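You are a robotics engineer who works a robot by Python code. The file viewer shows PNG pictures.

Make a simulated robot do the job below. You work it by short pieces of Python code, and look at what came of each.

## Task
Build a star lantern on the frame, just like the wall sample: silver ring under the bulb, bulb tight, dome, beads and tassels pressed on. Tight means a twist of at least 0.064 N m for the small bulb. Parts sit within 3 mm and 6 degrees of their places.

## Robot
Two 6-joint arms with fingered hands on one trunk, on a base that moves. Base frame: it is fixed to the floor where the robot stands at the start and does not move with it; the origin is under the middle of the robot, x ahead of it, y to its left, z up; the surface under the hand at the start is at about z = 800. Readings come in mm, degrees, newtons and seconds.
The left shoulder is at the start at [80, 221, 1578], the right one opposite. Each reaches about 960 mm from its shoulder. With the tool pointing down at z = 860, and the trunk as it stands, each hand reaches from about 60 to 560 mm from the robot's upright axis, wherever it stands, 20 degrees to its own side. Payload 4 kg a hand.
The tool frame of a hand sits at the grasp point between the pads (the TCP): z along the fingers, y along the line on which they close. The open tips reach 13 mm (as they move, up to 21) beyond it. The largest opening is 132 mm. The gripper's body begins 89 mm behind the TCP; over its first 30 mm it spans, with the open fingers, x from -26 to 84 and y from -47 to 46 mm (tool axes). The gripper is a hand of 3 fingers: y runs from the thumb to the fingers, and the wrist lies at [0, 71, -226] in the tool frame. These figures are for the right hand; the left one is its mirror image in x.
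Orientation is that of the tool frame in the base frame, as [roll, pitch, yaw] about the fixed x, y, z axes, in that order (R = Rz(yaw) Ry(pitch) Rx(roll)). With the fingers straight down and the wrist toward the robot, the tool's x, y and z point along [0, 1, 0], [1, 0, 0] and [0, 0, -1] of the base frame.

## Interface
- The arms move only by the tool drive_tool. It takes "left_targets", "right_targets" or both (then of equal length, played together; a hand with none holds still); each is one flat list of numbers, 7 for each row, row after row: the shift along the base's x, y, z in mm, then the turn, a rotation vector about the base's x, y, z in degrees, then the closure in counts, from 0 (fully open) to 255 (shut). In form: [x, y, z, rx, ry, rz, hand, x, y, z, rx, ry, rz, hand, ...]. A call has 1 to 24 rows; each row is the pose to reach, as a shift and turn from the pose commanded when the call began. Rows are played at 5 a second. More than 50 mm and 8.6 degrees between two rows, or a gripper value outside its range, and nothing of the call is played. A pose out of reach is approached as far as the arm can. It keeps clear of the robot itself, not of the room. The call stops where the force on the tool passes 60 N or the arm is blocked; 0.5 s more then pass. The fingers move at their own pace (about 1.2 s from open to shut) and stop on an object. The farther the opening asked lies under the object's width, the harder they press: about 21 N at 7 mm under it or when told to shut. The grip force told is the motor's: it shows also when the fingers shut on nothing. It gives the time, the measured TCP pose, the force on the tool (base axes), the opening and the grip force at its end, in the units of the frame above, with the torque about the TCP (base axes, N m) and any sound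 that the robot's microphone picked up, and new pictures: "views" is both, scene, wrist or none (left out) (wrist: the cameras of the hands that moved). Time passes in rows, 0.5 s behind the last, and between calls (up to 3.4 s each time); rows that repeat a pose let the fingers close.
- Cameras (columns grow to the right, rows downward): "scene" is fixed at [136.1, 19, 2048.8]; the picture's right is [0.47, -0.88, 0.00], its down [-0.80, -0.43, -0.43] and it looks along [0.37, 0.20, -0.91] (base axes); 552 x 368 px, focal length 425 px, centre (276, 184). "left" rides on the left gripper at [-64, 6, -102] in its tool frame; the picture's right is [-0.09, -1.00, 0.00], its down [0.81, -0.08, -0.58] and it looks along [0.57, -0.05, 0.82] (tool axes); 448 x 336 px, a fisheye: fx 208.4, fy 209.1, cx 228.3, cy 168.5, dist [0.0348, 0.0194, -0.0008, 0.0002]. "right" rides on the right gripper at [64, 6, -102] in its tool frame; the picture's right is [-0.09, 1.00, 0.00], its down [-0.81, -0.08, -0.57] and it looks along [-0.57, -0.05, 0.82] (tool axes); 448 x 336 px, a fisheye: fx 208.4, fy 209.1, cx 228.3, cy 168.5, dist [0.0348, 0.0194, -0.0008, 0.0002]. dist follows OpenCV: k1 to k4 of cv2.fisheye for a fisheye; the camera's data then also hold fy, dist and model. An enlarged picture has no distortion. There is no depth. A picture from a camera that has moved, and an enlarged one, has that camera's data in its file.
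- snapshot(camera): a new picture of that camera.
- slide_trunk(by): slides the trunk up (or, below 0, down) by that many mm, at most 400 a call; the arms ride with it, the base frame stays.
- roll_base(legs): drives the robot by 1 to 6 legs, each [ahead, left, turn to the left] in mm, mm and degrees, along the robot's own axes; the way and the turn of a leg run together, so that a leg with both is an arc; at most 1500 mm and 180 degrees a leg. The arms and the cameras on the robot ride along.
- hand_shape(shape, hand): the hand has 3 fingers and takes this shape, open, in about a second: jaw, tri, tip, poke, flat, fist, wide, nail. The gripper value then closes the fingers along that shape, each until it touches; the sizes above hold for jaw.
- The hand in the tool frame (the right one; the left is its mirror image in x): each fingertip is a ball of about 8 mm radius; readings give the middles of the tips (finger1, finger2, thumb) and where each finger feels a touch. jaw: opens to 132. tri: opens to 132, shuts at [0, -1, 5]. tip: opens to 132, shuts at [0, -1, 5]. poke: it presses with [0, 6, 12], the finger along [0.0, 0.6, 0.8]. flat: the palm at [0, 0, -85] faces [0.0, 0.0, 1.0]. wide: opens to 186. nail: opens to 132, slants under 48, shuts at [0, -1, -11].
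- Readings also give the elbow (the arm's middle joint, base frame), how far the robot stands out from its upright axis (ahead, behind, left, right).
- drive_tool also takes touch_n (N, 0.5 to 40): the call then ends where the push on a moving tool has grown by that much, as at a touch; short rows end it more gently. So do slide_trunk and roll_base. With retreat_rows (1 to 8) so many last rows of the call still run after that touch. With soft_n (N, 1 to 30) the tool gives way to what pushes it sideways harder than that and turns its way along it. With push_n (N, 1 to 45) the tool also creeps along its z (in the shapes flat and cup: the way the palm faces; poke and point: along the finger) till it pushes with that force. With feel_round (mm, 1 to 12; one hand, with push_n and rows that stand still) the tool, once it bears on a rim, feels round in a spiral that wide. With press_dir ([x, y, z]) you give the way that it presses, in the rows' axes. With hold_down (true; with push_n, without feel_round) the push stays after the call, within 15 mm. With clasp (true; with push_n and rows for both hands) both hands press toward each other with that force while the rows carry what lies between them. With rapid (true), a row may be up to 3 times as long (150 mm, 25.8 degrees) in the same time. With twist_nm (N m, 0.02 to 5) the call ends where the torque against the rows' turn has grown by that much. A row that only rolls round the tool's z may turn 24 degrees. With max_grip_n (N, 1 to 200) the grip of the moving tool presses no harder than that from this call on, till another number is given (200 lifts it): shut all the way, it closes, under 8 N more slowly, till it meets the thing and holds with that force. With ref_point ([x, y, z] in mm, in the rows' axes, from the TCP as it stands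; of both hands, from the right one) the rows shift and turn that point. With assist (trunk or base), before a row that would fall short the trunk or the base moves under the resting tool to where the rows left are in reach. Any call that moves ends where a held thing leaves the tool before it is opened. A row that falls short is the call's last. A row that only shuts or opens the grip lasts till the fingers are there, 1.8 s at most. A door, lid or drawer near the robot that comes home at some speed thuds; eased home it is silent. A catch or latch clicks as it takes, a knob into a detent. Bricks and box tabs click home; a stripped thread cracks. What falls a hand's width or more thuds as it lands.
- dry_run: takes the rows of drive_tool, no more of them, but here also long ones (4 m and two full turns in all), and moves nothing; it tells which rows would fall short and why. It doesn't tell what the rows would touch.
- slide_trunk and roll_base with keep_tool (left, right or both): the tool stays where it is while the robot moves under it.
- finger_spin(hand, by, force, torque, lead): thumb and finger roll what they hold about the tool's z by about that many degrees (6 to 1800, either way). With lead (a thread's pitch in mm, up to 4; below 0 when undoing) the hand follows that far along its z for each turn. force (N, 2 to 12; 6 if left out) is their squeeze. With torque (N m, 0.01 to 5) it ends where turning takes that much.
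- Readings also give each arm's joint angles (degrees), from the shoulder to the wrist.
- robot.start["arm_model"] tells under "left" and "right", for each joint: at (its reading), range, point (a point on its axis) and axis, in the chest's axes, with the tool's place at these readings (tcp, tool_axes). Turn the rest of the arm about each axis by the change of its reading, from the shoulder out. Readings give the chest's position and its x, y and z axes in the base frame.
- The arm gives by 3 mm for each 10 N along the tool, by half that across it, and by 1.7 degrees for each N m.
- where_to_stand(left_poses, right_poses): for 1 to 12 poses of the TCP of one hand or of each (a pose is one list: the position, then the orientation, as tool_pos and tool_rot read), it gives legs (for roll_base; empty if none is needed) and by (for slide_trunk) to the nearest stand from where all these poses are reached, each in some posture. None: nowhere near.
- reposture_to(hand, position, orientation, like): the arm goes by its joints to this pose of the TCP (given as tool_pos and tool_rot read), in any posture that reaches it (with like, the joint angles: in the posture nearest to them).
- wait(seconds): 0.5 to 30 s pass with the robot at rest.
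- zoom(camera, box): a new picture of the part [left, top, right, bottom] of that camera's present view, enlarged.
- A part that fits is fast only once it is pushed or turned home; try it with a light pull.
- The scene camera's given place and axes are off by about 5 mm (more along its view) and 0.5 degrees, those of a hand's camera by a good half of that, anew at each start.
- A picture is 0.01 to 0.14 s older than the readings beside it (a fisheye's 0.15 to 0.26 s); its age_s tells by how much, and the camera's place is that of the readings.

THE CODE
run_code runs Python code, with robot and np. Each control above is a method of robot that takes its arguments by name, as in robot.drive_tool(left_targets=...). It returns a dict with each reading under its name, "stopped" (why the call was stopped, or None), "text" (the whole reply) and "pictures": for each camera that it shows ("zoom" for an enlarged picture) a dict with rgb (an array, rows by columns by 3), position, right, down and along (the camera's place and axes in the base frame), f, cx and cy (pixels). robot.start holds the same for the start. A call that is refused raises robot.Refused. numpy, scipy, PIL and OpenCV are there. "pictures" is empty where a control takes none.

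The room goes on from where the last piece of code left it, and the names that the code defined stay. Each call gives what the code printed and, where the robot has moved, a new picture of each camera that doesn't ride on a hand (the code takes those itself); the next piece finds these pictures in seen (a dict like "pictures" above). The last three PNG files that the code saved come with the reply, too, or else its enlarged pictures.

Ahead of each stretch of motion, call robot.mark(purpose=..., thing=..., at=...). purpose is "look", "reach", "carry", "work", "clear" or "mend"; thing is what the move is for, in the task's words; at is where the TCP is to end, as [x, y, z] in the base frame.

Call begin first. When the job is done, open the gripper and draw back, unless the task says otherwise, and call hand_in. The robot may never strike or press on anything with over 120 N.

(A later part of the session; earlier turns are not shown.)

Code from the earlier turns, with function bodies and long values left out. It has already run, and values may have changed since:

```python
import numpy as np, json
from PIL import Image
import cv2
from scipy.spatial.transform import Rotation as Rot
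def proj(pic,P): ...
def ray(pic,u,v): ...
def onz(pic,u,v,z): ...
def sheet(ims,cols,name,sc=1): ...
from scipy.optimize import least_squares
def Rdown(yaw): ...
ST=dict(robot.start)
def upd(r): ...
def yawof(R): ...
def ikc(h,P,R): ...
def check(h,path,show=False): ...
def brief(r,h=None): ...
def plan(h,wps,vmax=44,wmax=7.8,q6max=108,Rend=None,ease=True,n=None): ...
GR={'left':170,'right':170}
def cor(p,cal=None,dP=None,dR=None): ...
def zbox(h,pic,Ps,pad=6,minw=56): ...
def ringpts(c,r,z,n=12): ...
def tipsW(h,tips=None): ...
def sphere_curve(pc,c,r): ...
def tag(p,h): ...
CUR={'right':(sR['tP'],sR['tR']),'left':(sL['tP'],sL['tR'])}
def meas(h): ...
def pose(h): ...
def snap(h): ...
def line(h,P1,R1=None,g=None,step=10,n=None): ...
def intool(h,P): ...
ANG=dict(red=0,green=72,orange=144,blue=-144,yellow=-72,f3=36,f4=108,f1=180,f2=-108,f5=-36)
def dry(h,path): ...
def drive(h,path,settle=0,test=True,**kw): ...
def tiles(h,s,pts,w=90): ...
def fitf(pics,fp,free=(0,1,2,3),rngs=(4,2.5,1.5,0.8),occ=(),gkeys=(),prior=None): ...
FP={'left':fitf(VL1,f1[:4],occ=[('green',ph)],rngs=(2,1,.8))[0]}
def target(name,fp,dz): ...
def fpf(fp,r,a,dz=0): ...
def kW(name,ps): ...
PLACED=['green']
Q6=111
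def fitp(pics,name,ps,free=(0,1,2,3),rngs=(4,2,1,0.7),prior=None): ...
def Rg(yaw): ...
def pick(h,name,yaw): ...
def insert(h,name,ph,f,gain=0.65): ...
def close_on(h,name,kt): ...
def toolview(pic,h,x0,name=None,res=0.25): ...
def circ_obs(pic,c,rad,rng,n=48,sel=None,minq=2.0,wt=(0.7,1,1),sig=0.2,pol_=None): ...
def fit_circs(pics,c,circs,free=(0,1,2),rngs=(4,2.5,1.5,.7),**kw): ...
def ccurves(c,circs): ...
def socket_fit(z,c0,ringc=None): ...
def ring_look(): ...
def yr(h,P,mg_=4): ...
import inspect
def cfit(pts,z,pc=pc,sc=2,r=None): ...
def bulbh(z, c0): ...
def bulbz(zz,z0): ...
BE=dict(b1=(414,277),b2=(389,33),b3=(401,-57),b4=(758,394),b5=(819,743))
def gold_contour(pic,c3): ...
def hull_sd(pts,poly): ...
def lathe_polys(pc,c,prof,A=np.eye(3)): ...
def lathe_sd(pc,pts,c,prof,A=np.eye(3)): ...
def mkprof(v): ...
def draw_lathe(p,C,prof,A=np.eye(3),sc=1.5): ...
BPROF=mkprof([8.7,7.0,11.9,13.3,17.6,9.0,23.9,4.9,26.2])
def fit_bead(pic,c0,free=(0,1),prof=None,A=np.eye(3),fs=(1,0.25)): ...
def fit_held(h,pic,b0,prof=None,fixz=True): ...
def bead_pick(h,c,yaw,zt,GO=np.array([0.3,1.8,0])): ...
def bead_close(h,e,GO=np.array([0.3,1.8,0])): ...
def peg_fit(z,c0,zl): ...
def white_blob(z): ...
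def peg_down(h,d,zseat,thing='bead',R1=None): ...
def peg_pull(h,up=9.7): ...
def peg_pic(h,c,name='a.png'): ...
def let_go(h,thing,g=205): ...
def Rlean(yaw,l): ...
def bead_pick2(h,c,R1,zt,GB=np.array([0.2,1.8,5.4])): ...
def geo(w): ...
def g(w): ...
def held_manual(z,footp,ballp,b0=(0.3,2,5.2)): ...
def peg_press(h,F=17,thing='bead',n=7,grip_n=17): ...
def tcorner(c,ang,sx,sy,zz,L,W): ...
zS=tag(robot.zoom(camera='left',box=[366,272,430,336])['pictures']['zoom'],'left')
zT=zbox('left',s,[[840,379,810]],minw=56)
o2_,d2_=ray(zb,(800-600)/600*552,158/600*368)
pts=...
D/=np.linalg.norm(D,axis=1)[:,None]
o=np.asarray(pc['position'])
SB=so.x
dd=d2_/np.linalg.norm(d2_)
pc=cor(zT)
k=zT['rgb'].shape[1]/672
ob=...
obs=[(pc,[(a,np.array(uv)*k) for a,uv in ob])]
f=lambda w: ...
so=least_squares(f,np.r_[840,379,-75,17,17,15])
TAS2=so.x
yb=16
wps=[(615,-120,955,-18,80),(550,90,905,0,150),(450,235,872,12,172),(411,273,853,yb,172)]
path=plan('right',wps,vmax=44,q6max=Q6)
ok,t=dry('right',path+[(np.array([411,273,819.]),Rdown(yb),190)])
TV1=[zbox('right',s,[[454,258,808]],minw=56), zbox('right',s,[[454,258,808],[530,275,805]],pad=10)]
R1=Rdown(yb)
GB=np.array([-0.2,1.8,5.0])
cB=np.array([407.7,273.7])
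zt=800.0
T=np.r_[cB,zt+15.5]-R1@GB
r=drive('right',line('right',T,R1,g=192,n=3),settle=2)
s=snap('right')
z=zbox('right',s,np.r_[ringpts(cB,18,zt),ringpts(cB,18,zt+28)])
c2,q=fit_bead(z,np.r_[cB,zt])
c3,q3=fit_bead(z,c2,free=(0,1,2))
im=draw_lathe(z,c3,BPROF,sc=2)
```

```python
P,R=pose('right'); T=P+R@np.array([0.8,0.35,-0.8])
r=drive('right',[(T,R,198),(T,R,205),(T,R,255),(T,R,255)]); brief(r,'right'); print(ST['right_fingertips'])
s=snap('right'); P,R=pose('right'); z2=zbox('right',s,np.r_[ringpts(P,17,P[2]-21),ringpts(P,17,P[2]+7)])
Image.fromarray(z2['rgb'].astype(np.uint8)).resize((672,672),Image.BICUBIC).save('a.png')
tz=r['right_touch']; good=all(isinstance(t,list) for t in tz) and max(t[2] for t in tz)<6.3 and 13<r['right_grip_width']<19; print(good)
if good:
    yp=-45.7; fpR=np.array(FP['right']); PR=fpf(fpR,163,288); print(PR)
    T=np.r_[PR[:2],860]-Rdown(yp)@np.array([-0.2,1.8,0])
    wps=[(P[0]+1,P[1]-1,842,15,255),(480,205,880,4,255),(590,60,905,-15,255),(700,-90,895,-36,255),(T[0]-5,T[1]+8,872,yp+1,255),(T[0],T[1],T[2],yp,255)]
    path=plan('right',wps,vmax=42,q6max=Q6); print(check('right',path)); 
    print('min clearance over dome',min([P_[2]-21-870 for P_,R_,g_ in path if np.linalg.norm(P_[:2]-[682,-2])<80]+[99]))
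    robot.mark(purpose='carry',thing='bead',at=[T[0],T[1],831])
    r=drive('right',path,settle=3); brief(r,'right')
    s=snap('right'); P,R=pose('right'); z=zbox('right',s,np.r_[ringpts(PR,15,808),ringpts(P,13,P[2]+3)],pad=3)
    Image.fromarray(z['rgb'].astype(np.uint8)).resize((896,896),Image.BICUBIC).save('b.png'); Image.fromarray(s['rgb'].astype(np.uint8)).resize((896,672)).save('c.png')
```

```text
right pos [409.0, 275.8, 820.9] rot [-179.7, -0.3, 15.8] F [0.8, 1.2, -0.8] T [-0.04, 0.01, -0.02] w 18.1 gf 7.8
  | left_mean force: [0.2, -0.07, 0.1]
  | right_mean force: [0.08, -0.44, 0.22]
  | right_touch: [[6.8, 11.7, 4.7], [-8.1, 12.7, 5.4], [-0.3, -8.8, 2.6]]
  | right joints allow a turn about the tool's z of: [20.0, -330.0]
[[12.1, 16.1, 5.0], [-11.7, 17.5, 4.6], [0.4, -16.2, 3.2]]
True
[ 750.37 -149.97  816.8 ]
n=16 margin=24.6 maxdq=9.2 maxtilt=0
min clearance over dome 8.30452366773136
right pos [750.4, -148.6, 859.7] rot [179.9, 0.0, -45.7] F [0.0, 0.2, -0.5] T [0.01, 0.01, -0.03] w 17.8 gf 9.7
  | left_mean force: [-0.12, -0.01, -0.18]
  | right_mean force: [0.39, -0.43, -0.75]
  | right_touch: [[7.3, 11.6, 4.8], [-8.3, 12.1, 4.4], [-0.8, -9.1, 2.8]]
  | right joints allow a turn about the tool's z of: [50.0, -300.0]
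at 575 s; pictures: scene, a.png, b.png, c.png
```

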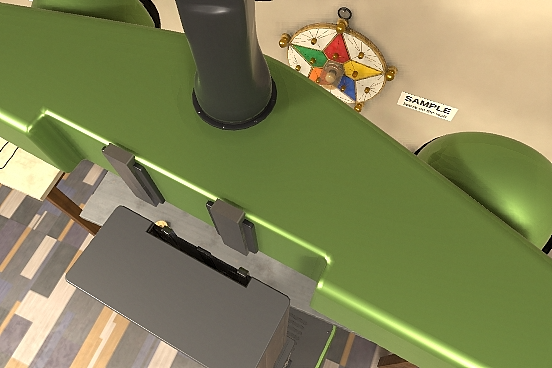

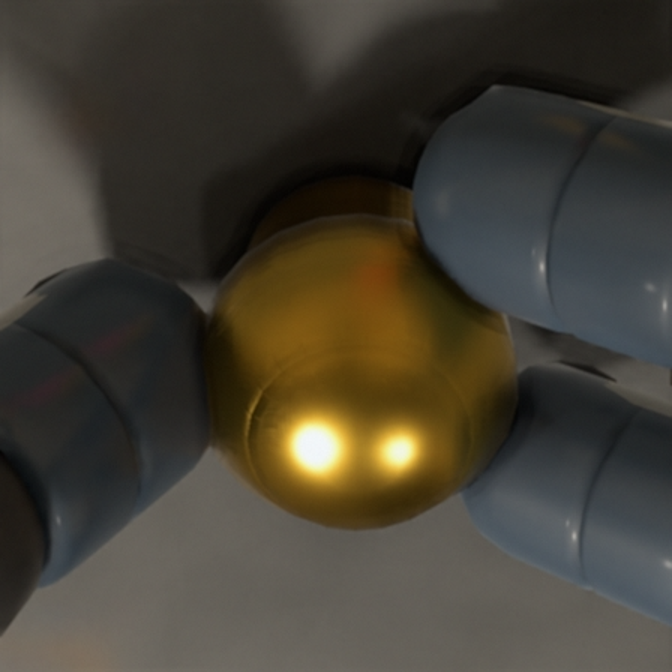

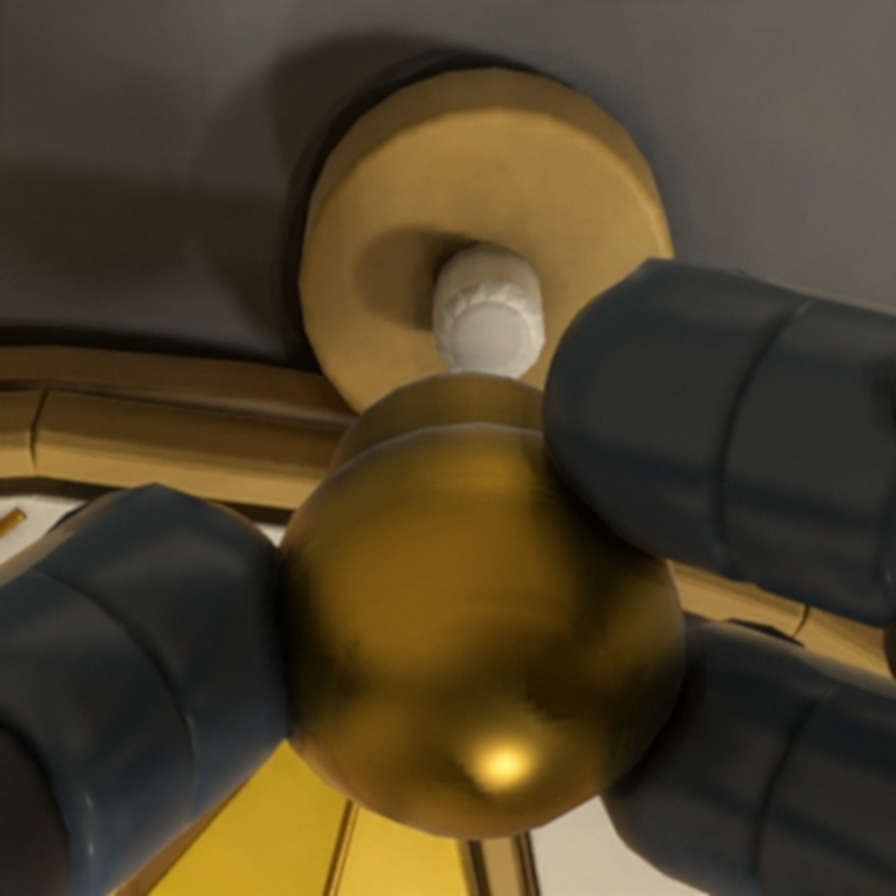

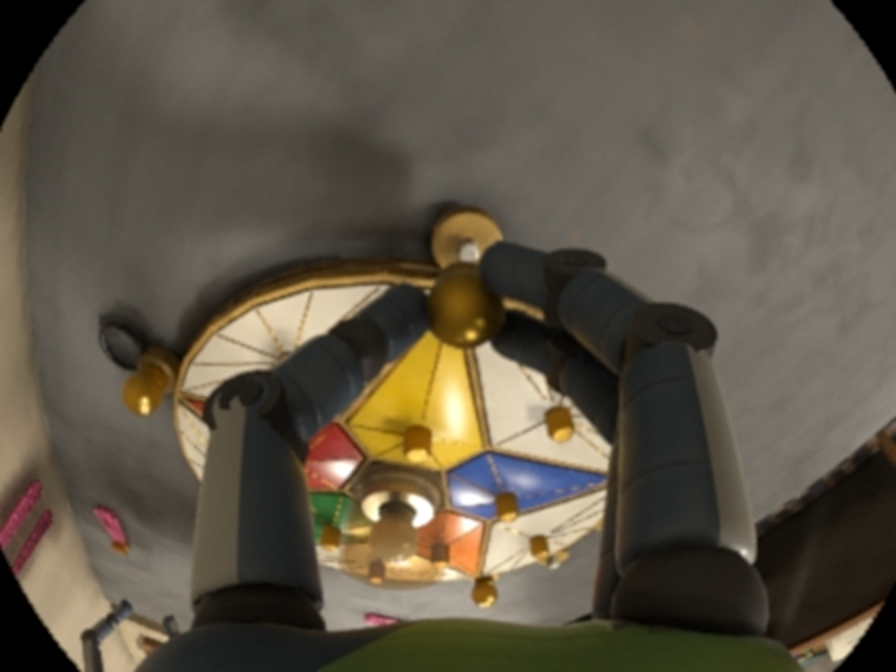

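```python
cH,AH=held_manual(z,[(335,458),(352,425),(385,397),(425,379),(470,372),(510,376),(540,388)],[(281,542),(305,500),(345,464),(395,437),(450,424),(500,422),(540,430),(672,570),(684,630),(682,680),(595,800),(545,828),(480,838),(410,830),(350,800),(295,748)],b0=(-0.2,2.3,4.5))
pc=cor(z); P,R=pose('right')
lugp=[(300,280),(312,215),(350,160),(410,118),(485,103),(555,117),(615,155),(658,215),(671,255),(318,360),(355,410)]
pegb=[(434,284),(446,262),(466,248),(487,245),(511,250),(530,265),(541,287)]
pegt=[(433,328),(443,300),(465,285),(488,281),(513,286),(534,302),(544,330),(534,360),(446,360)]
for zz in (808,809.5,811,812.5): print('lug',zz,cfit(lugp,zz,pc=pc),'pegfoot',cfit(pegb,zz,pc=pc)[0])
for zz in (816,817.5,819): print('pegtop',zz,cfit(pegt,zz,pc=pc))
print(P)
```

```text
foot [ 747.25 -148.46  840.76] [-0.57  0.89 19.38] band [-0.8   1.07  3.88] tilt 0.9134016877951697 [-0.02  0.01  1.  ] 0.5080632141311561
lug 808 (array([ 746.02, -150.11,   14.13]), np.float64(0.1382685748800352)) pegfoot [ 745.47 -149.7     4.17]
lug 809.5 (array([ 746.44, -150.57,   13.99]), np.float64(0.13693986224232724)) pegfoot [ 745.9  -150.16    4.13]
lug 811 (array([ 746.87, -151.02,   13.86]), np.float64(0.13561114957121312)) pegfoot [ 746.33 -150.62    4.09]
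lug 812.5 (array([ 747.3 , -151.48,   13.72]), np.float64(0.13428243693366504)) pegfoot [ 746.77 -151.08    4.05]
pegtop 816 (array([ 745.95, -150.2 ,    3.99]), np.float64(0.1723279192594065))
pegtop 817.5 (array([ 746.4 , -150.68,    3.95]), np.float64(0.1705824578122308))
pegtop 819 (array([ 746.85, -151.16,    3.91]), np.float64(0.168836995997391))
[ 748.36 -148.2   860.13]
at 575 s; pictures: none, as the robot has not moved
```

```python
r,gap=peg_down('right',np.array([-0.9,-1.7]),829.3)
if gap<4.5:
    r=peg_press('right')
    if 'snap' in r['text']: r=peg_pull('right',10.0)
z2=peg_pic('right',PR)
```

```text
right pos [750.2, -151.5, 832.8] rot [179.8, 0.0, -45.7] F [-0.1, -0.3, 0.9] T [-0.02, 0.0, -0.01] w 18.1 gf 10.1
STOPPED: stopped in row 9 (right hand): the force on the tool changed by as much as was asked; the commanded pose now lies on the row's line, as far along as the tool got
  | right_touch: [[6.8, 10.8, 4.7], [-7.5, 11.5, 4.6], [0.4, -8.7, 2.5]]
  | right joints allow a turn about the tool's z of: [50.0, -300.0]
  | stopped in row 9 (right hand): the force on the tool changed by as much as was asked; the commanded pose now lies on the row's line, as far along as the tool got
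above seat 3.5
right pos [750.0, -151.6, 829.6] rot [179.8, -0.1, -45.6] F [-2.9, -1.2, 15.5] T [-0.08, 0.09, 0.02] w 18.3 gf 17.2
  | left_mean force: [0.06, -0.05, 0.01]
  | right_mean force: [-2.23, -1.36, 13.62]
  | right_touch: [[7.6, 10.9, 4.7], [-7.8, 12.8, 3.8], [0.1, -9.6, 3.3]]
  | right joints allow a turn about the tool's z of: [50.0, -300.0]
  | heard: snap
right pos [751.2, -151.9, 830.7] rot [179.8, 0.0, -45.6] F [0.4, -2.6, -3.2] T [-0.04, -0.05, 0.02] w 17.6 gf 17.2
  | left_mean force: [0.08, 0.23, 0.0]
  | right_mean force: [0.32, -2.63, -2.19]
  | right_touch: [[7.0, 10.9, 5.5], [-7.5, 11.9, 4.0], [-0.2, -8.2, 3.5]]
  | right joints allow a turn about the tool's z of: [50.0, -300.0]
at 580 s; pictures: scene, a.png
```

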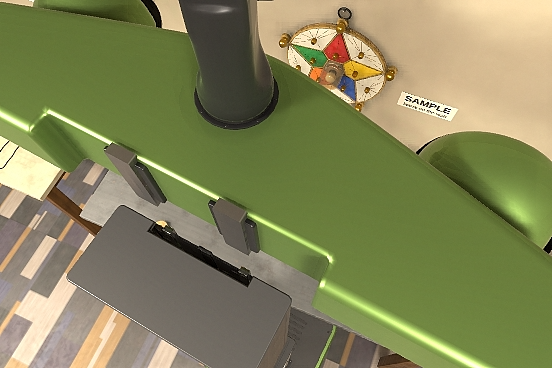

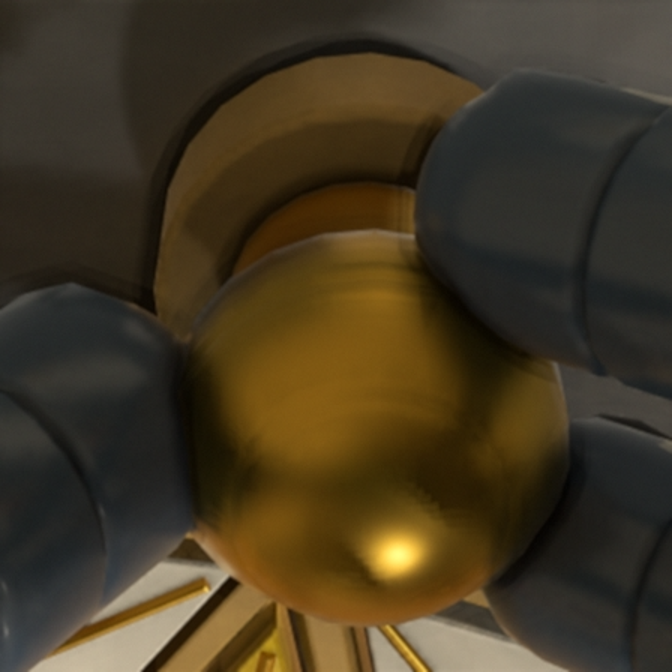

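```python
fpR=np.array([680.0,-2.2,816.0,6.8]); Q192=fpf(np.array(FP['right']),163,192); print(Q192)
P,R=pose('right')
pth=[(P+[0,0,60],R,200),(np.array([620,-90,890.]),Rdown(-15),200),(np.r_[Q192[:2],870],Rdown(6.8),200),(np.r_[Q192[:2],860],Rdown(6.8),200),(np.r_[Q192[:2],850],Rdown(6.8),200),(np.r_[Q192[:2],840],Rdown(6.8),200),(np.r_[Q192[:2],822],Rdown(6.8),200)]
print(dry('right',pth)); print([ikc('right',p,R_)[:2] for p,R_,g_ in pth])
sheet([cv2.resize(q_['rgb'].astype(np.uint8),(672,672),interpolation=cv2.INTER_CUBIC) for q_ in TV1],2,'a.png')
```

```text
[527.7  -54.53 816.8 ]
(True, 'every row is in reach')
[array([19.78,  0.06]), array([ 18.91, -15.96]), array([ 15.83, -25.42]), array([ 15.83, -24.81]), array([ 15.83, -24.17]), array([ 15.83, -23.49]), array([ 15.83, -22.14])]
at 580 s; pictures: scene, a.png
```

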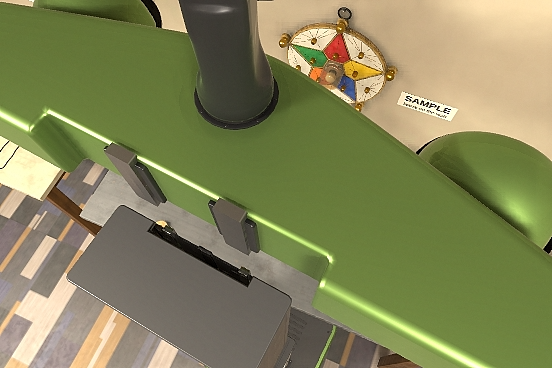

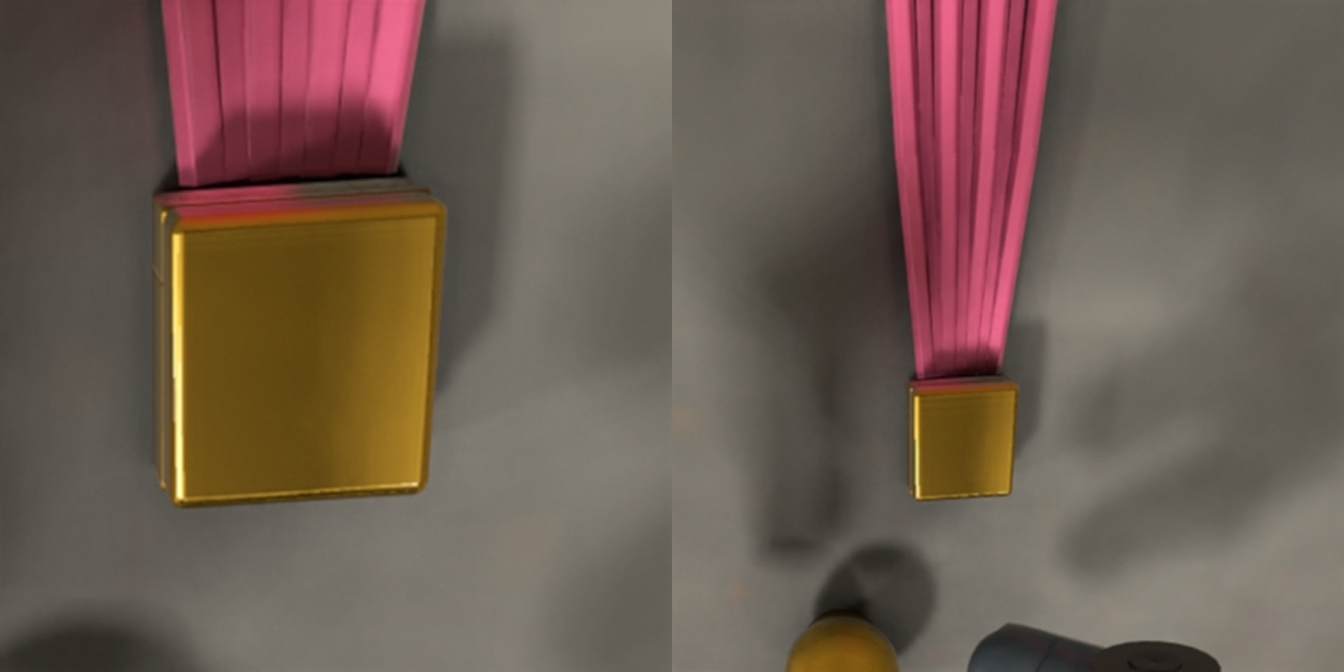

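```python
pc=cor(TV1[0]); k=448/672
for zz in (813,814.5,816):
    Q=np.array([onz(pc,u*k,v*k,zz) for u,v in [(171,224),(446,203),(428,492),(173,507)]]); 
    print(zz,Q.mean(0),[round(np.linalg.norm(Q[i]-Q[(i+1)%4]),2) for i in range(4)],[round(np.degrees(np.arctan2(*(Q[i]-Q[(i+1)%4])[[1,0]])),1) for i in range(4)])
let_go('right','bead',g=200)
P,R=pose('right'); robot.mark(purpose='clear',thing='bead',at=[735,-135,905])
path=plan('right',[(P[0],P[1],852,-45,195),(745,-143,885,-41,150),(722,-118,912,-28,110)],vmax=36,q6max=Q6)
r=drive('right',path,settle=1); brief(r,'right')
s=snap('right'); Image.fromarray(s['rgb'].astype(np.uint8)).resize((896,672)).save('a.png')
```

```text
813 [454.71 260.35 813.  ] [np.float64(17.84), np.float64(17.76), np.float64(17.86), np.float64(17.54)] [np.float64(104.4), np.float64(14.5), np.float64(-76.2), np.float64(-165.6)]
814.5 [454.91 260.62 814.5 ] [np.float64(17.65), np.float64(17.57), np.float64(17.68), np.float64(17.36)] [np.float64(104.4), np.float64(14.5), np.float64(-76.2), np.float64(-165.6)]
816 [455.1 260.9 816. ] [np.float64(17.47), np.float64(17.39), np.float64(17.5), np.float64(17.18)] [np.float64(104.4), np.float64(14.5), np.float64(-76.2), np.float64(-165.6)]
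right pos [750.1, -151.8, 831.9] rot [179.9, 0.0, -45.7] F [-0.2, -0.1, -0.1] T [0.01, -0.01, -0.03] w 27.3 gf 0.1
  | right joints allow a turn about the tool's z of: [50.0, -300.0]
right pos [722.4, -117.6, 912.7] rot [-179.9, 0.1, -28.1] F [0.5, -0.5, 0.6] T [-0.03, -0.03, -0.01] w 74.7 gf 0.0
  | right joints allow a turn about the tool's z of: [60.0, -60.0]
at 583 s; pictures: scene, a.png
```

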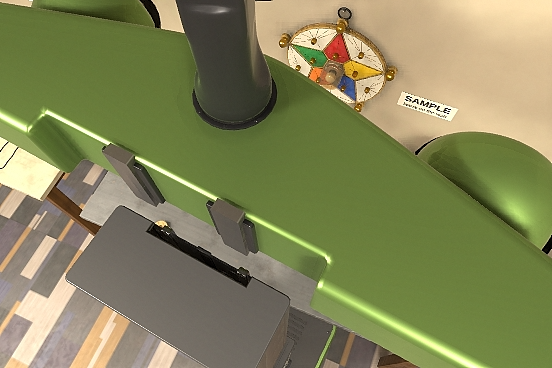

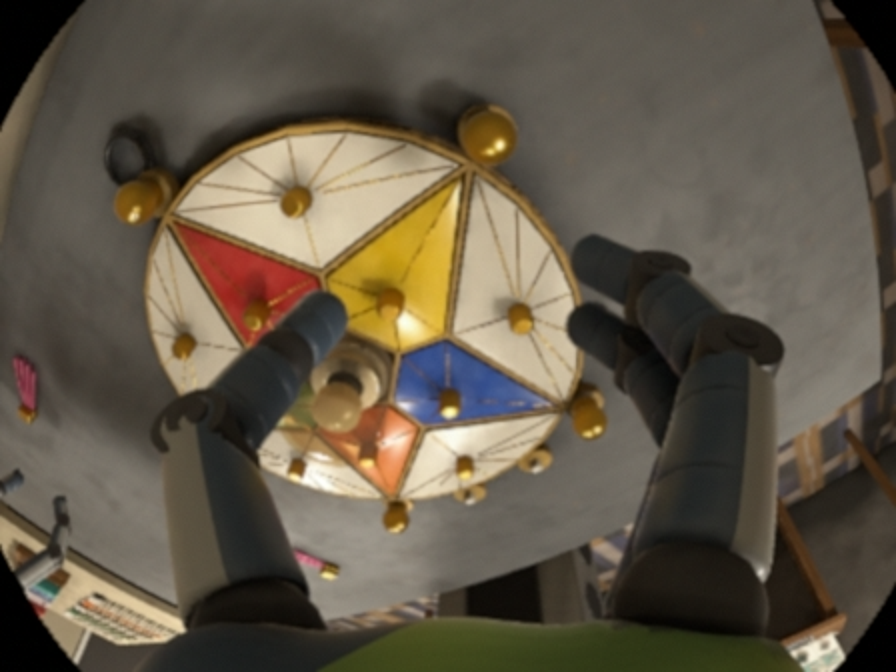

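```python
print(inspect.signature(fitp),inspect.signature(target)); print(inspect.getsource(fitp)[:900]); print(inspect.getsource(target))
V=[s]+tiles('right',s,[fpf(fpR,r_,a_) for r_,a_ in [(60,-36),(150,0),(150,-72),(145,-36),(100,-10),(100,-60),(60,-108),(150,216),(145,252),(100,216),(145,36)]])
fp,q=fitf(V,np.array(FP['right']),occ=[(n,target(n,np.array(FP['right']),1)) for n in PLACED]); print(fp,q); fpR=fp
zf=zbox('right',s,[fpf(fp,150,0),fpf(fp,150,-72),fpf(fp,150,-36),fpf(fp,55,-36)],pad=4)
zt_=tag(robot.zoom(camera='right',box=[0,230,56,286])['pictures']['zoom'],'right')
Image.fromarray(zf['rgb'].astype(np.uint8)).resize((896,896),Image.BICUBIC).save('a.png'); Image.fromarray(zt_['rgb'].astype(np.uint8)).resize((672,672),Image.BICUBIC).save('b.png')
```

```text
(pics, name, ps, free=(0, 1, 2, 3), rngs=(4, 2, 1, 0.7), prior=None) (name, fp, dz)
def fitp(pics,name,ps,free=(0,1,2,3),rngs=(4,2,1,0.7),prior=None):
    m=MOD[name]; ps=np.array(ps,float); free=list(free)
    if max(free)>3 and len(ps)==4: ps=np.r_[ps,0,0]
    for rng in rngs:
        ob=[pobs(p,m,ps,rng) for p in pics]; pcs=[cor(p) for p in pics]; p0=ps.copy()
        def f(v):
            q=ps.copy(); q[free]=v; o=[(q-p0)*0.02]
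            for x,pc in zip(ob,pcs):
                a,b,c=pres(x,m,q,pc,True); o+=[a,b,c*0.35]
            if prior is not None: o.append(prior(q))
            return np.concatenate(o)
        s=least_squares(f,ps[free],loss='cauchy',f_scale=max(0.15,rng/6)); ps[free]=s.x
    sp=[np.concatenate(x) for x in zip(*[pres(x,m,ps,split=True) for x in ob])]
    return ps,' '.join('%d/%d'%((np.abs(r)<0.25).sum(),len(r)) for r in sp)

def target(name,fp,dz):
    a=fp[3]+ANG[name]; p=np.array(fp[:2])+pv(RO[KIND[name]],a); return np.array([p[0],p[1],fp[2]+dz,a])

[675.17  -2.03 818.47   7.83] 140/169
at 583 s; pictures: a.png, b.png
```

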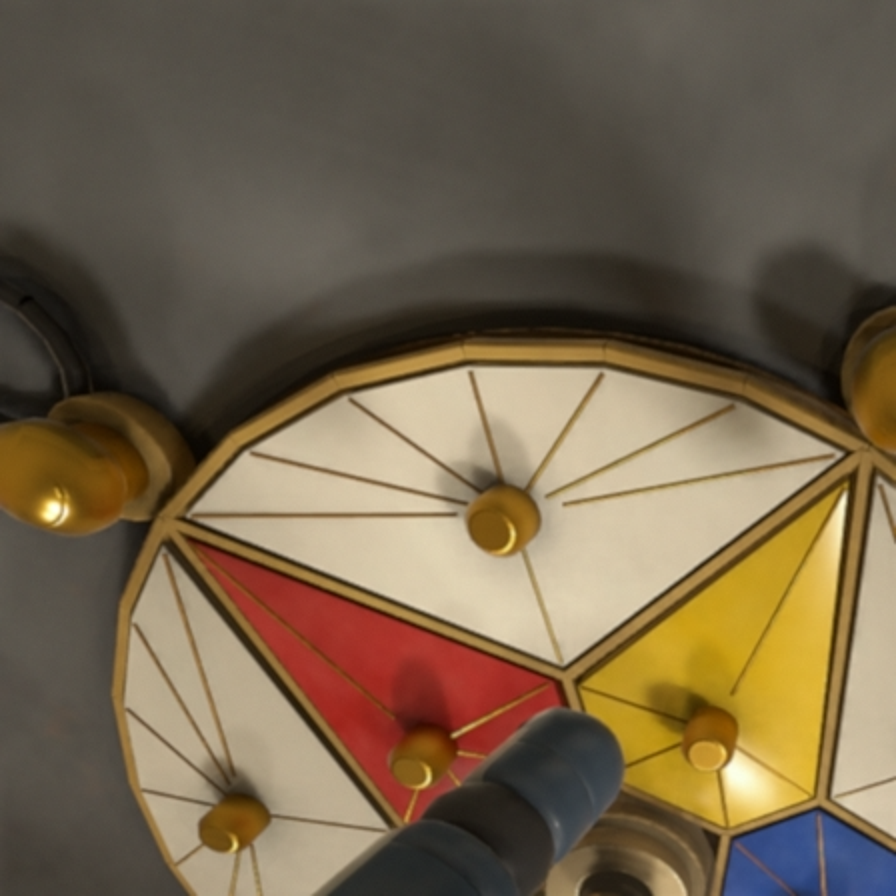

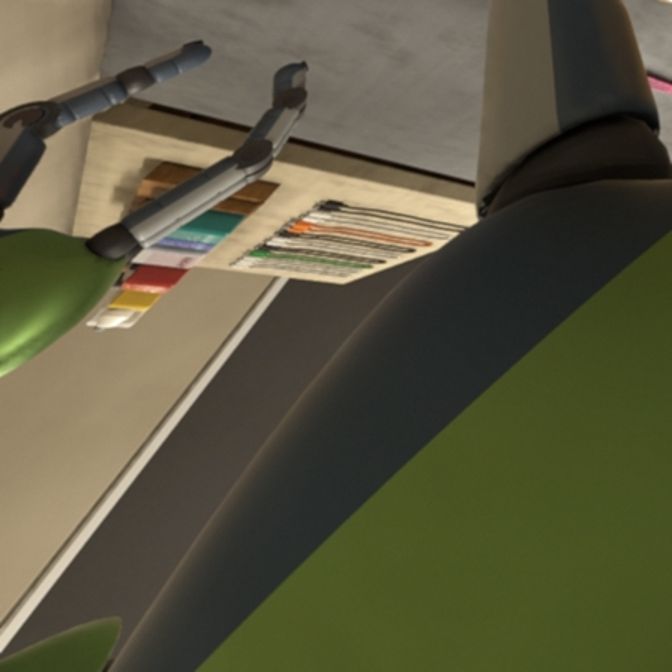

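```python
fp,q=fitf(V,fpR,occ=[(n,target(n,fpR,1)) for n in PLACED]); print(fp,q)
for n in ('f5','yellow')+tuple(k for k in PLACED if ANG[k]%360==252):
    t=target(n,fp,1); ps,q=fitp(V,n,t,free=(0,1,2,3,4,5)); print(n,ANG[n],ps-np.r_[t,0,0],q)
TA1=np.array([454.9,260.6,14.3]); ya=TA1[2]+180
print(yr('right',[454.9,260.6,816]),'|',yr('right',[454.9,260.6,845]))
wps=[(660,-20,915,25,130),(570,130,900,105,165),(480,240,868,172,172),(TA1[0],TA1[1],846,ya,172)]
path=plan('right',wps,vmax=44,q6max=Q6); print(check('right',path,show=True)); print(dry('right',path+[(np.array([TA1[0],TA1[1],815.]),Rdown(ya),190)]))
```

```text
[675.03  -2.19 818.22   7.75] 236/311
f5 -36 [ 0.56 -0.61 -0.92  0.   -0.19  0.7 ] 378/428 245/247 47/87
yellow -72 [ 0.01  0.61 -1.52  0.7   0.2   0.39] 238/258 75/89 25/59
f1 -108 [ 0.4   0.   -1.27  0.03  0.22  0.47] 265/321 164/167 74/107
yaw -25..-10 (q7 -161..162) | yaw -25..-155 (q7 -163..-34) yaw 120..-10 (q7 35..164)
[ 716.89 -108.41  913.86] yaw -23 tilt 0 g 112 [ 16.33  -3.65   0.    88.35  40.05 -81.52  92.01]
[707.66 -94.39 914.32] yaw -16 tilt 0 g 114 [ 14.64  -4.14   0.    88.94  40.03 -85.49  87.43]
[698.47 -80.33 914.64] yaw -8 tilt 0 g 117 [ 12.7   -4.56   0.    89.43  39.72 -89.27  83.03]
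[689.33 -66.23 914.84] yaw -0 tilt 0 g 120 [ 10.51  -4.93   0.    89.83  39.16 -92.83  78.79]
[680.25 -52.07 914.95] yaw 8 tilt 0 g 123 [  8.06  -5.23   0.    90.15  38.38 -96.17  74.68]
[671.21 -37.86 914.99] yaw 15 tilt 0 g 126 [  5.38  -5.48   0.    90.41  37.41 -99.28  70.66]
[662.24 -23.58 915.  ] yaw 23 tilt 0 g 129 [   2.46   -5.69    0.     90.63   36.27 -102.13   66.71]
[653.38  -9.21 914.88] yaw 31 tilt 0 g 132 [  -0.66   -5.97    0.     90.91   34.98 -104.59   62.68]
[644.75   5.31 914.38] yaw 39 tilt 1 g 136 [  -3.93   -6.45    0.     91.37   33.56 -106.4    58.4 ]
[636.35  19.81 913.53] yaw 46 tilt 3 g 140 [  -7.27   -7.21    0.     92.1    31.99 -107.47   53.81]
[628.12  34.24 912.4 ] yaw 54 tilt 4 g 144 [ -10.7    -8.1     0.     92.94   30.28 -107.96   49.09]
[619.91  48.72 911.01] yaw 61 tilt 6 g 148 [ -14.27   -8.89    0.     93.62   28.43 -108.18   44.47]
[611.58  63.29 909.39] yaw 69 tilt 8 g 152 [ -18.03   -9.41    0.     93.98   26.46 -108.38   40.09]
[603.11  77.88 907.58] yaw 77 tilt 9 g 156 [ -21.95   -9.65    0.     94.05   24.36 -108.63   35.94]
[594.45  92.36 905.62] yaw 85 tilt 10 g 159 [ -25.96   -9.69    0.     93.9    22.16 -108.86   31.95]
[585.57 106.64 903.56] yaw 92 tilt 11 g 162 [ -30.04   -9.59    0.     93.59   19.86 -109.02   28.05]
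[576.42 120.66 901.45] yaw 100 tilt 12 g 164 [ -34.15   -9.31    0.     93.1    17.47 -109.22   24.26]
[566.9  134.39 899.3 ] yaw 108 tilt 12 g 165 [ -38.3    -8.82    0.     92.38   14.98 -109.54   20.57]
[556.85 148.36 896.87] yaw 116 tilt 12 g 167 [ -42.52   -8.11    0.     91.37   12.47 -109.86   17.  ]
[546.33 162.54 894.07] yaw 123 tilt 12 g 168 [ -46.78   -7.26    0.     90.13    9.92 -110.04   13.45]
[535.52 176.66 890.9 ] yaw 131 tilt 12 g 169 [ -50.98   -6.3     0.     88.7     7.31 -110.01    9.85]
[524.58 190.48 887.35] yaw 139 tilt 12 g 170 [ -55.09   -5.27    0.     87.09    4.6  -109.77    6.16]
[513.66 203.73 883.44] yaw 147 tilt 12 g 171 [ -59.04   -4.15    0.     85.28    1.8  -109.35    2.36]
[502.93 216.14 879.16] yaw 154 tilt 12 g 171 [ -62.79   -2.87    0.     83.17   -1.13 -108.88   -1.57]
[492.59 227.43 874.52] yaw 162 tilt 11 g 172 [ -66.3    -1.38    0.     80.68   -4.15 -108.45   -5.67]
[482.81 237.32 869.56] yaw 170 tilt 10 g 172 [ -69.52    0.3     0.     77.81   -7.27 -108.03   -9.99]
[473.73 245.7  863.82] yaw 177 tilt 8 g 172 [ -72.43    2.17    0.     74.45  -10.42 -107.5   -14.52]
[465.93 252.3  857.13] yaw -176 tilt 5 g 172 [ -74.8     5.19    0.     69.18  -13.29 -107.67  -19.1 ]
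[458.45 258.06 849.69] yaw -169 tilt 1 g 172 [ -76.96    8.62    0.     62.86  -16.06 -107.29  -23.83]
[454.9 260.6 846. ] yaw -166 tilt 0 g 172 [ -77.98    9.83    0.     60.38  -17.36 -106.51  -25.97]
n=30 margin=5.0 maxdq=6.3 maxtilt=12
(True, 'every row is in reach')
at 583 s; pictures: scene
```

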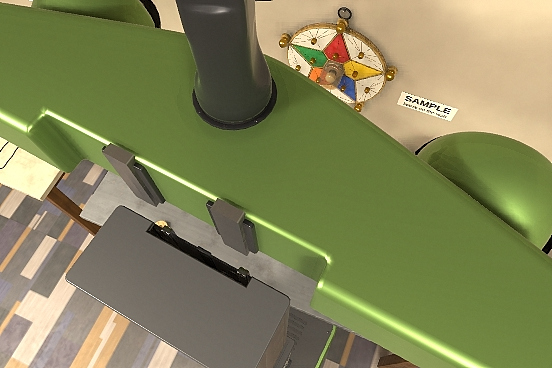

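```python
robot.mark(purpose='reach',thing='tassel',at=[TA1[0],TA1[1],816])
r=drive('right',path,settle=2,max_grip_n=10); brief(r,'right')
s=snap('right'); z=zbox('right',s,np.r_[ringpts(TA1[:2],22,800),ringpts(TA1[:2],22,816)])
Image.fromarray(s['rgb'].astype(np.uint8)).resize((896,672)).save('a.png'); Image.fromarray(z['rgb'].astype(np.uint8)).resize((896,896),Image.BICUBIC).save('b.png')
```

```text
right pos [453.7, 261.6, 844.8] rot [-179.7, -0.2, -165.5] F [1.1, 0.1, 0.1] T [-0.01, 0.0, 0.02] w 43.6 gf 0.1
  | left_mean force: [-0.02, 0.39, -0.41]
  | right_mean force: [0.39, 0.19, -0.12]
  | right joints allow a turn about the tool's z of: [200.0, -140.0]
at 590 s; pictures: scene, a.png, b.png
```

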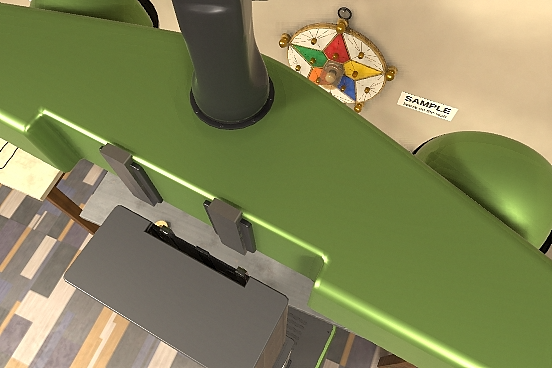

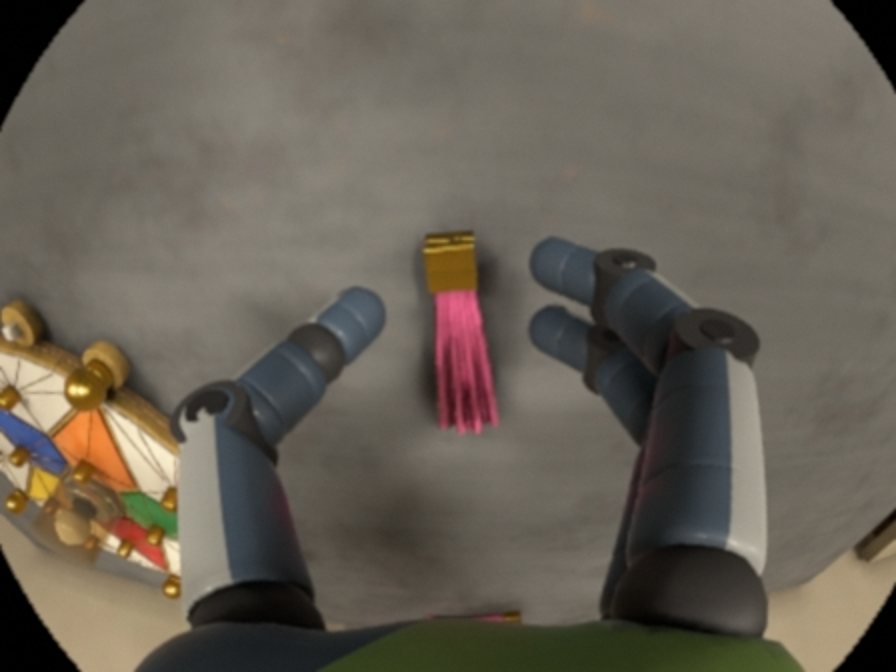

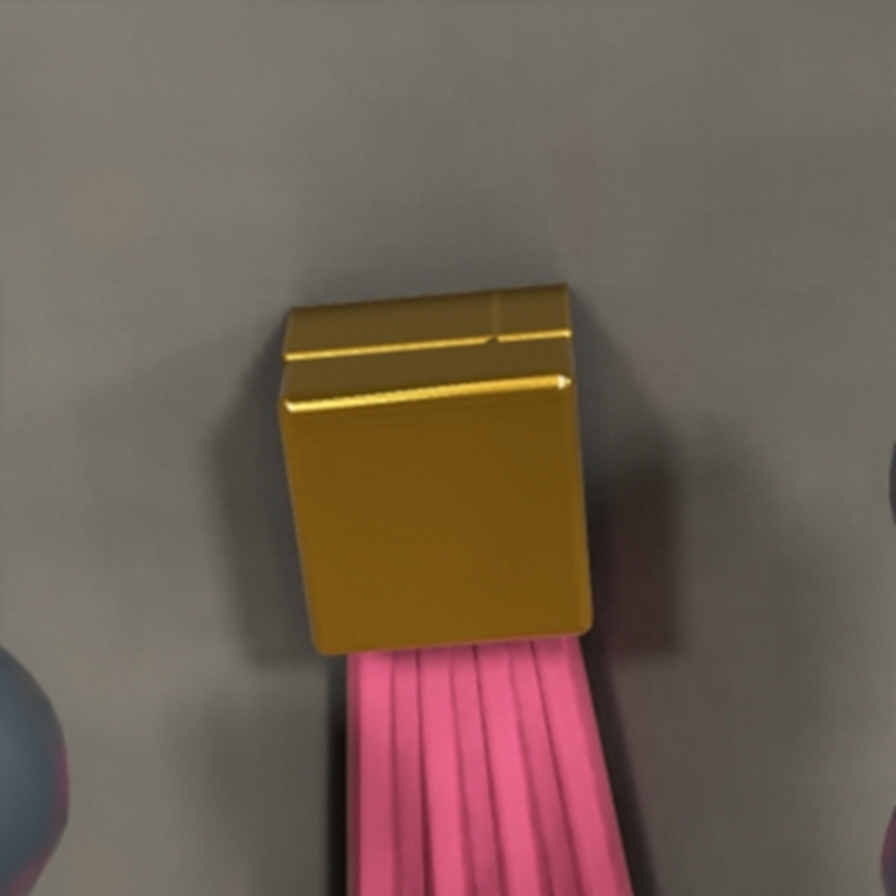

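```python
def box_fit(z,ob,w0,sc=2,L=17.7,W=17.7,H=14.5,tilt=False):
    pc=cor(z)
    def cn(w,a):
        A=Rot.from_euler('ZYX',[w[3],w[4] if tilt else 0,w[5] if tilt else 0],degrees=True).as_matrix()
        return np.array(w[:3])+A@np.array([a[0]*L/2,a[1]*W/2,a[2]*H])
    f=lambda w:np.concatenate([proj(pc,cn(w,a))-np.array(uv)/sc for a,uv in ob]+[[(w[2]-w0[2])*0.3],w[4:]*0.15])
    so=least_squares(f,np.r_[w0,0,0]); w=so.x; P,R=z['tP'],z['tR']
    print('head foot',w[:3],'ang',w[3],'pitch/roll',w[4:],'in tool',R.T@(w[:3]-P),'rel yaw',(w[3]-yawof(R)+90)%180-90,'res',np.abs(so.fun[:-3]).max()); return w
# strands point to +x of the box; picture left is the thumb side
P,R=pose('right'); print(proj(cor(z),tcorner(TA1[:2],14.3,-1,1,800,17.7,17.7))*2)
ob=[((-1,-1,0),(290,308)),((-1,1,0),(568,284)),((-1,-1,1),(278,404)),((-1,1,1),(576,379)),((1,-1,1),(314,657)),((1,1,1),(593,632))]
w=box_fit(z,ob,[454.9,260.6,800,14.3]); w2=box_fit(z,ob,[454.9,260.6,800,14.3],tilt=True)
```

```text
[583.3  288.62]
head foot [454.79 259.49 800.34] ang 14.439136412942707 pitch/roll [0. 0.] in tool [ 0.43 -3.23 43.39] rel yaw -0.06861762829646523 res 2.4511021340142065
head foot [454.57 259.32 800.12] ang 14.159369157439002 pitch/roll [ 1.89 -0.53] in tool [ 0.68 -3.34 43.61] rel yaw -0.3483848838001222 res 1.8693313831323621
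at 590 s; pictures: none, as the robot has not moved
```

```python
R1=Rg(194.3); hc=np.array([454.7,259.4,800.3+11.5]); GT=np.array([-0.1,0.8,3.9])
T=hc-R1@GT; print(T)
robot.mark(purpose='reach',thing='tassel',at=T.tolist())
r=drive('right',line('right',T+[0,0,6],R1,g=198,n=3)); 
r=drive('right',line('right',T-[0,0,3],R1,step=1.5),touch_n=2); brief(r,'right'); print(ST['right_fingertips'])
r=upd(robot.wait(seconds=0.5)); brief(r,'right')
s=snap('right'); z=zbox('right',s,np.r_[ringpts(TA1[:2],24,800),ringpts(TA1[:2],24,816)])
Image.fromarray(z['rgb'].astype(np.uint8)).resize((896,896),Image.BICUBIC).save('b.png'); print(pose('right')[0])
```

```text
[454.86 258.37 815.64]
right pos [455.0, 256.4, 816.1] rot [176.5, -0.3, -165.8] F [0.0, 0.0, 1.1] T [-0.03, 0.0, 0.01] w 29.1 gf 0.1
STOPPED: stopped in row 6 (right hand): the force on the tool changed by as much as was asked; the commanded pose now lies on the row's line, as far along as the tool got
  | right_touch: [-, -, [-2.2, -25.7, 15.1]]
  | right joints allow a turn about the tool's z of: [200.0, -130.0]
  | stopped in row 6 (right hand): the force on the tool changed by as much as was asked; the commanded pose now lies on the row's line, as far along as the tool got
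[[10.9, 23.1, 5.2], [-12.2, 23.4, 5.5], [0.1, -24.4, 4.1]]
right pos [455.0, 256.4, 816.1] rot [176.5, -0.3, -165.8] F [0.6, 0.1, 1.7] T [0.0, 0.0, 0.03] w 29.1 gf 0.0
  | left_mean force: [-0.24, 0.26, -0.24]
  | right_mean force: [0.15, -0.51, 1.42]
  | right_touch: [-, -, [-1.6, -26.0, 14.6]]
[454.16 256.62 815.84]
at 593 s; pictures: scene, b.png
```

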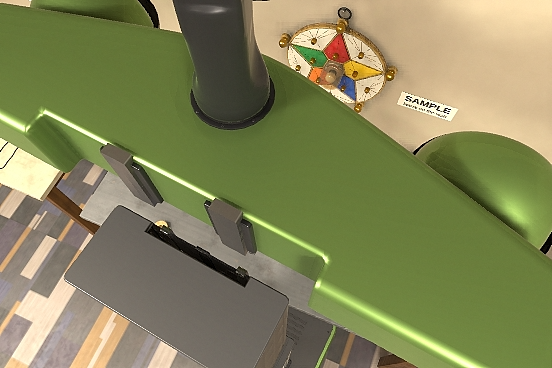

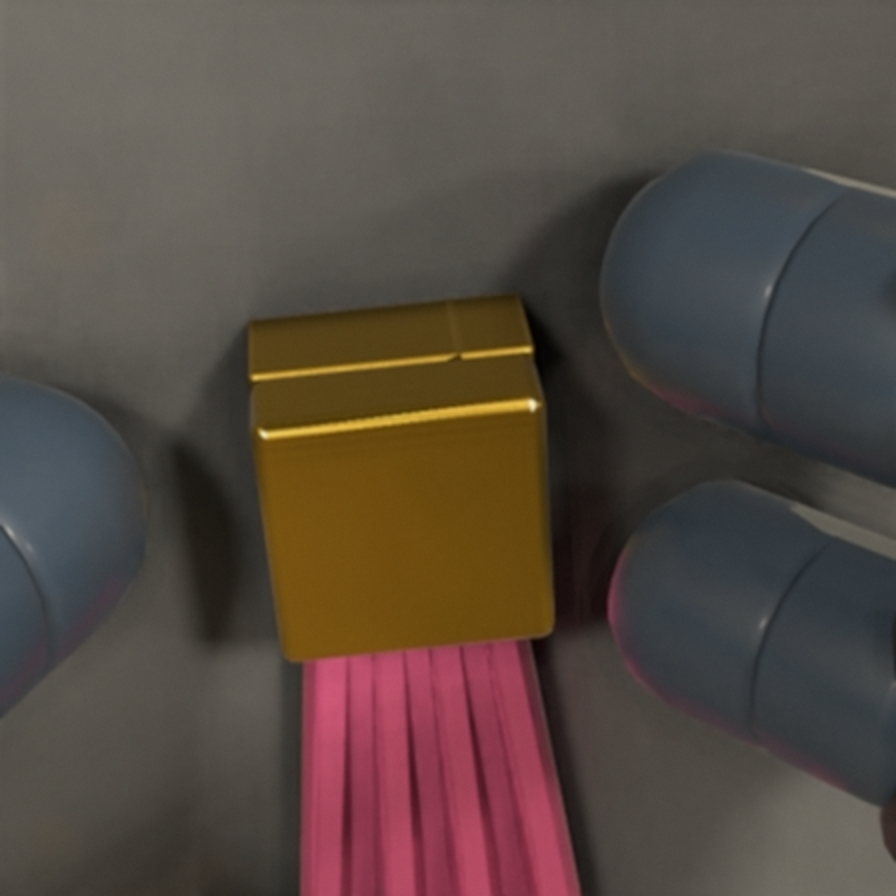

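```python
ob=[((-1,-1,0),(248,320)),((-1,1,0),(520,294)),((-1,-1,1),(252,431)),((-1,1,1),(546,403)),((1,-1,1),(286,663)),((1,1,1),(555,636))]
w=box_fit(z,ob,[454.9,259.6,800,14.3]); w2=box_fit(z,ob,[454.9,259.6,800,14.3],tilt=True)
print(intool('right',w2[:3]+[0,0,11.5]))
```

```text
head foot [455.27 257.62 801.3 ] ang 13.429177546193976 pitch/roll [0. 0.] in tool [-1.36 -0.21 14.56] rel yaw -0.6746894214837766 res 2.3686520389942984
head foot [454.96 257.62 801.25] ang 13.628457403716313 pitch/roll [1.71 0.37] in tool [-1.06 -0.14 14.61] rel yaw -0.4754095639614775 res 1.5725601189820821
[-1.03  0.58  3.13]
at 593 s; pictures: none, as the robot has not moved
```

```python
P,R=pose('right')
sh=R@np.array([-2.1,-0.15,0]); sh[2]=0.9
rws=[*sh,0,0,0,203]+[*sh,0,0,0,208]+[*sh,0,0,0,255]*2
r=upd(robot.drive_tool(right_targets=[float(v) for v in rws])); GR['right']=255; brief(r,'right'); print(ST['right_fingertips'])
s=snap('right'); z=zbox('right',s,np.r_[ringpts(TA1[:2],24,800),ringpts(TA1[:2],24,816)])
Image.fromarray(z['rgb'].astype(np.uint8)).resize((896,896),Image.BICUBIC).save('b.png'); print(pose('right')[0])
```

```text
right pos [456.9, 257.1, 816.5] rot [176.5, -0.3, -165.8] F [-0.2, -0.6, 0.2] T [0.02, -0.01, 0.0] w 17.4 gf 9.9
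  | left_mean force: [-0.04, -0.03, 0.04]
  | right_mean force: [-0.26, 0.28, 0.22]
  | right_touch: [[8.8, 10.3, 3.8], [-8.5, 9.9, 4.3], [0.0, -7.9, 2.6]]
  | right joints allow a turn about the tool's z of: [200.0, -130.0]
[[13.2, 14.8, 5.1], [-12.1, 15.3, 3.9], [0.2, -15.0, 2.9]]
[456.72 256.72 817.05]
at 595 s; pictures: scene, b.png
```

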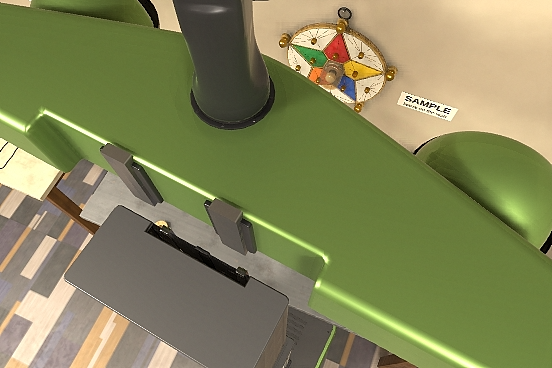

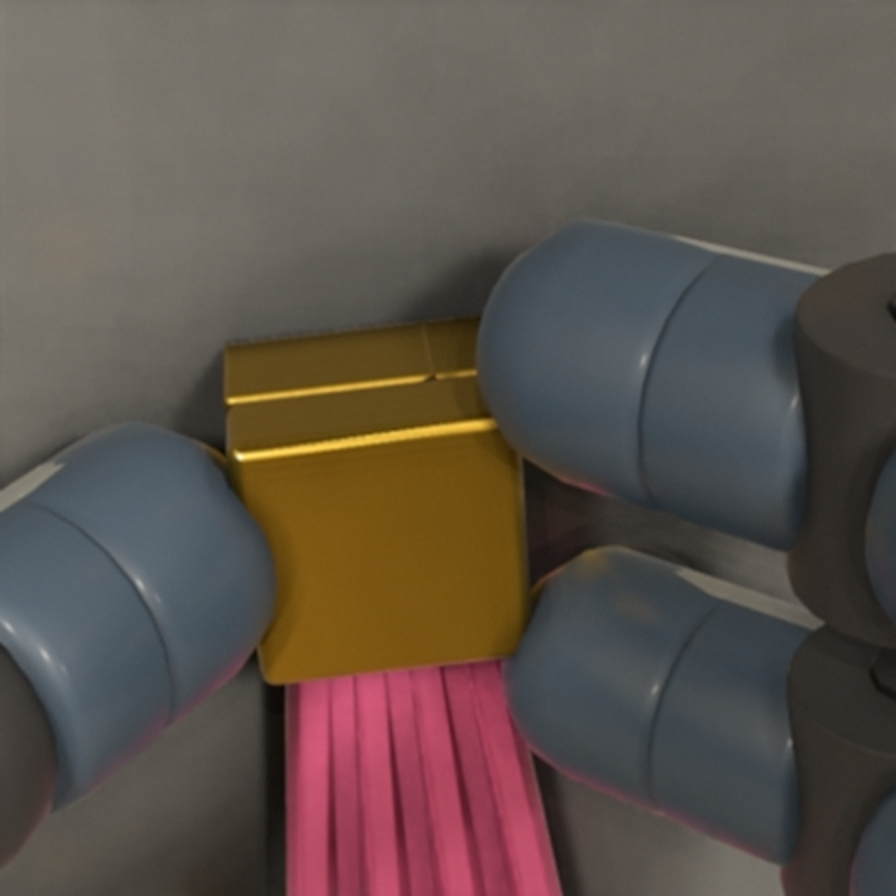

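```python
P,R=pose('right'); rv=np.degrees(Rot.from_matrix(Rlean(194.0,-2)@R.T).as_rotvec()); print(rv)
rv=np.degrees(R@np.radians([1.5,0,0]))
robot.mark(purpose='reach',thing='tassel',at=(P-[0,0,2]).tolist())
r=upd(robot.drive_tool(right_targets=[float(v) for v in [0,0,0,*rv,212]+[0,0,-1.5,*rv,212]]))
r=upd(robot.drive_tool(right_targets=[0,0,0,0,0,0,212]*2+[0,0,0,0,0,0,255]*2,push_n=2)); GR['right']=255; brief(r,'right'); print(ST['right_fingertips'])
s=snap('right'); z=zbox('right',s,np.r_[ringpts(TA1[:2],24,800),ringpts(TA1[:2],24,816)])
Image.fromarray(z['rgb'].astype(np.uint8)).resize((896,896),Image.BICUBIC).save('b.png'); print(pose('right')[0])
```

```text
[-1.58 -0.55 -0.16]
right pos [456.6, 257.5, 814.7] rot [178.0, 0.1, -165.9] F [-0.1, -0.2, 0.2] T [-0.05, 0.04, 0.0] w 15.6 gf 9.7
  | left_mean force: [0.12, -0.15, -0.02]
  | right_mean force: [-0.04, 0.01, 1.53]
  | right_touch: [[8.6, 9.1, 3.6], [-9.4, 8.9, 5.1], [-0.3, -8.3, 4.3]]
  | right joints allow a turn about the tool's z of: [200.0, -130.0]
[[11.8, 14.8, 6.0], [-11.4, 15.4, 5.1], [0.3, -14.8, 3.5]]
[457.45 257.98 814.7 ]
at 598 s; pictures: scene, b.png
```

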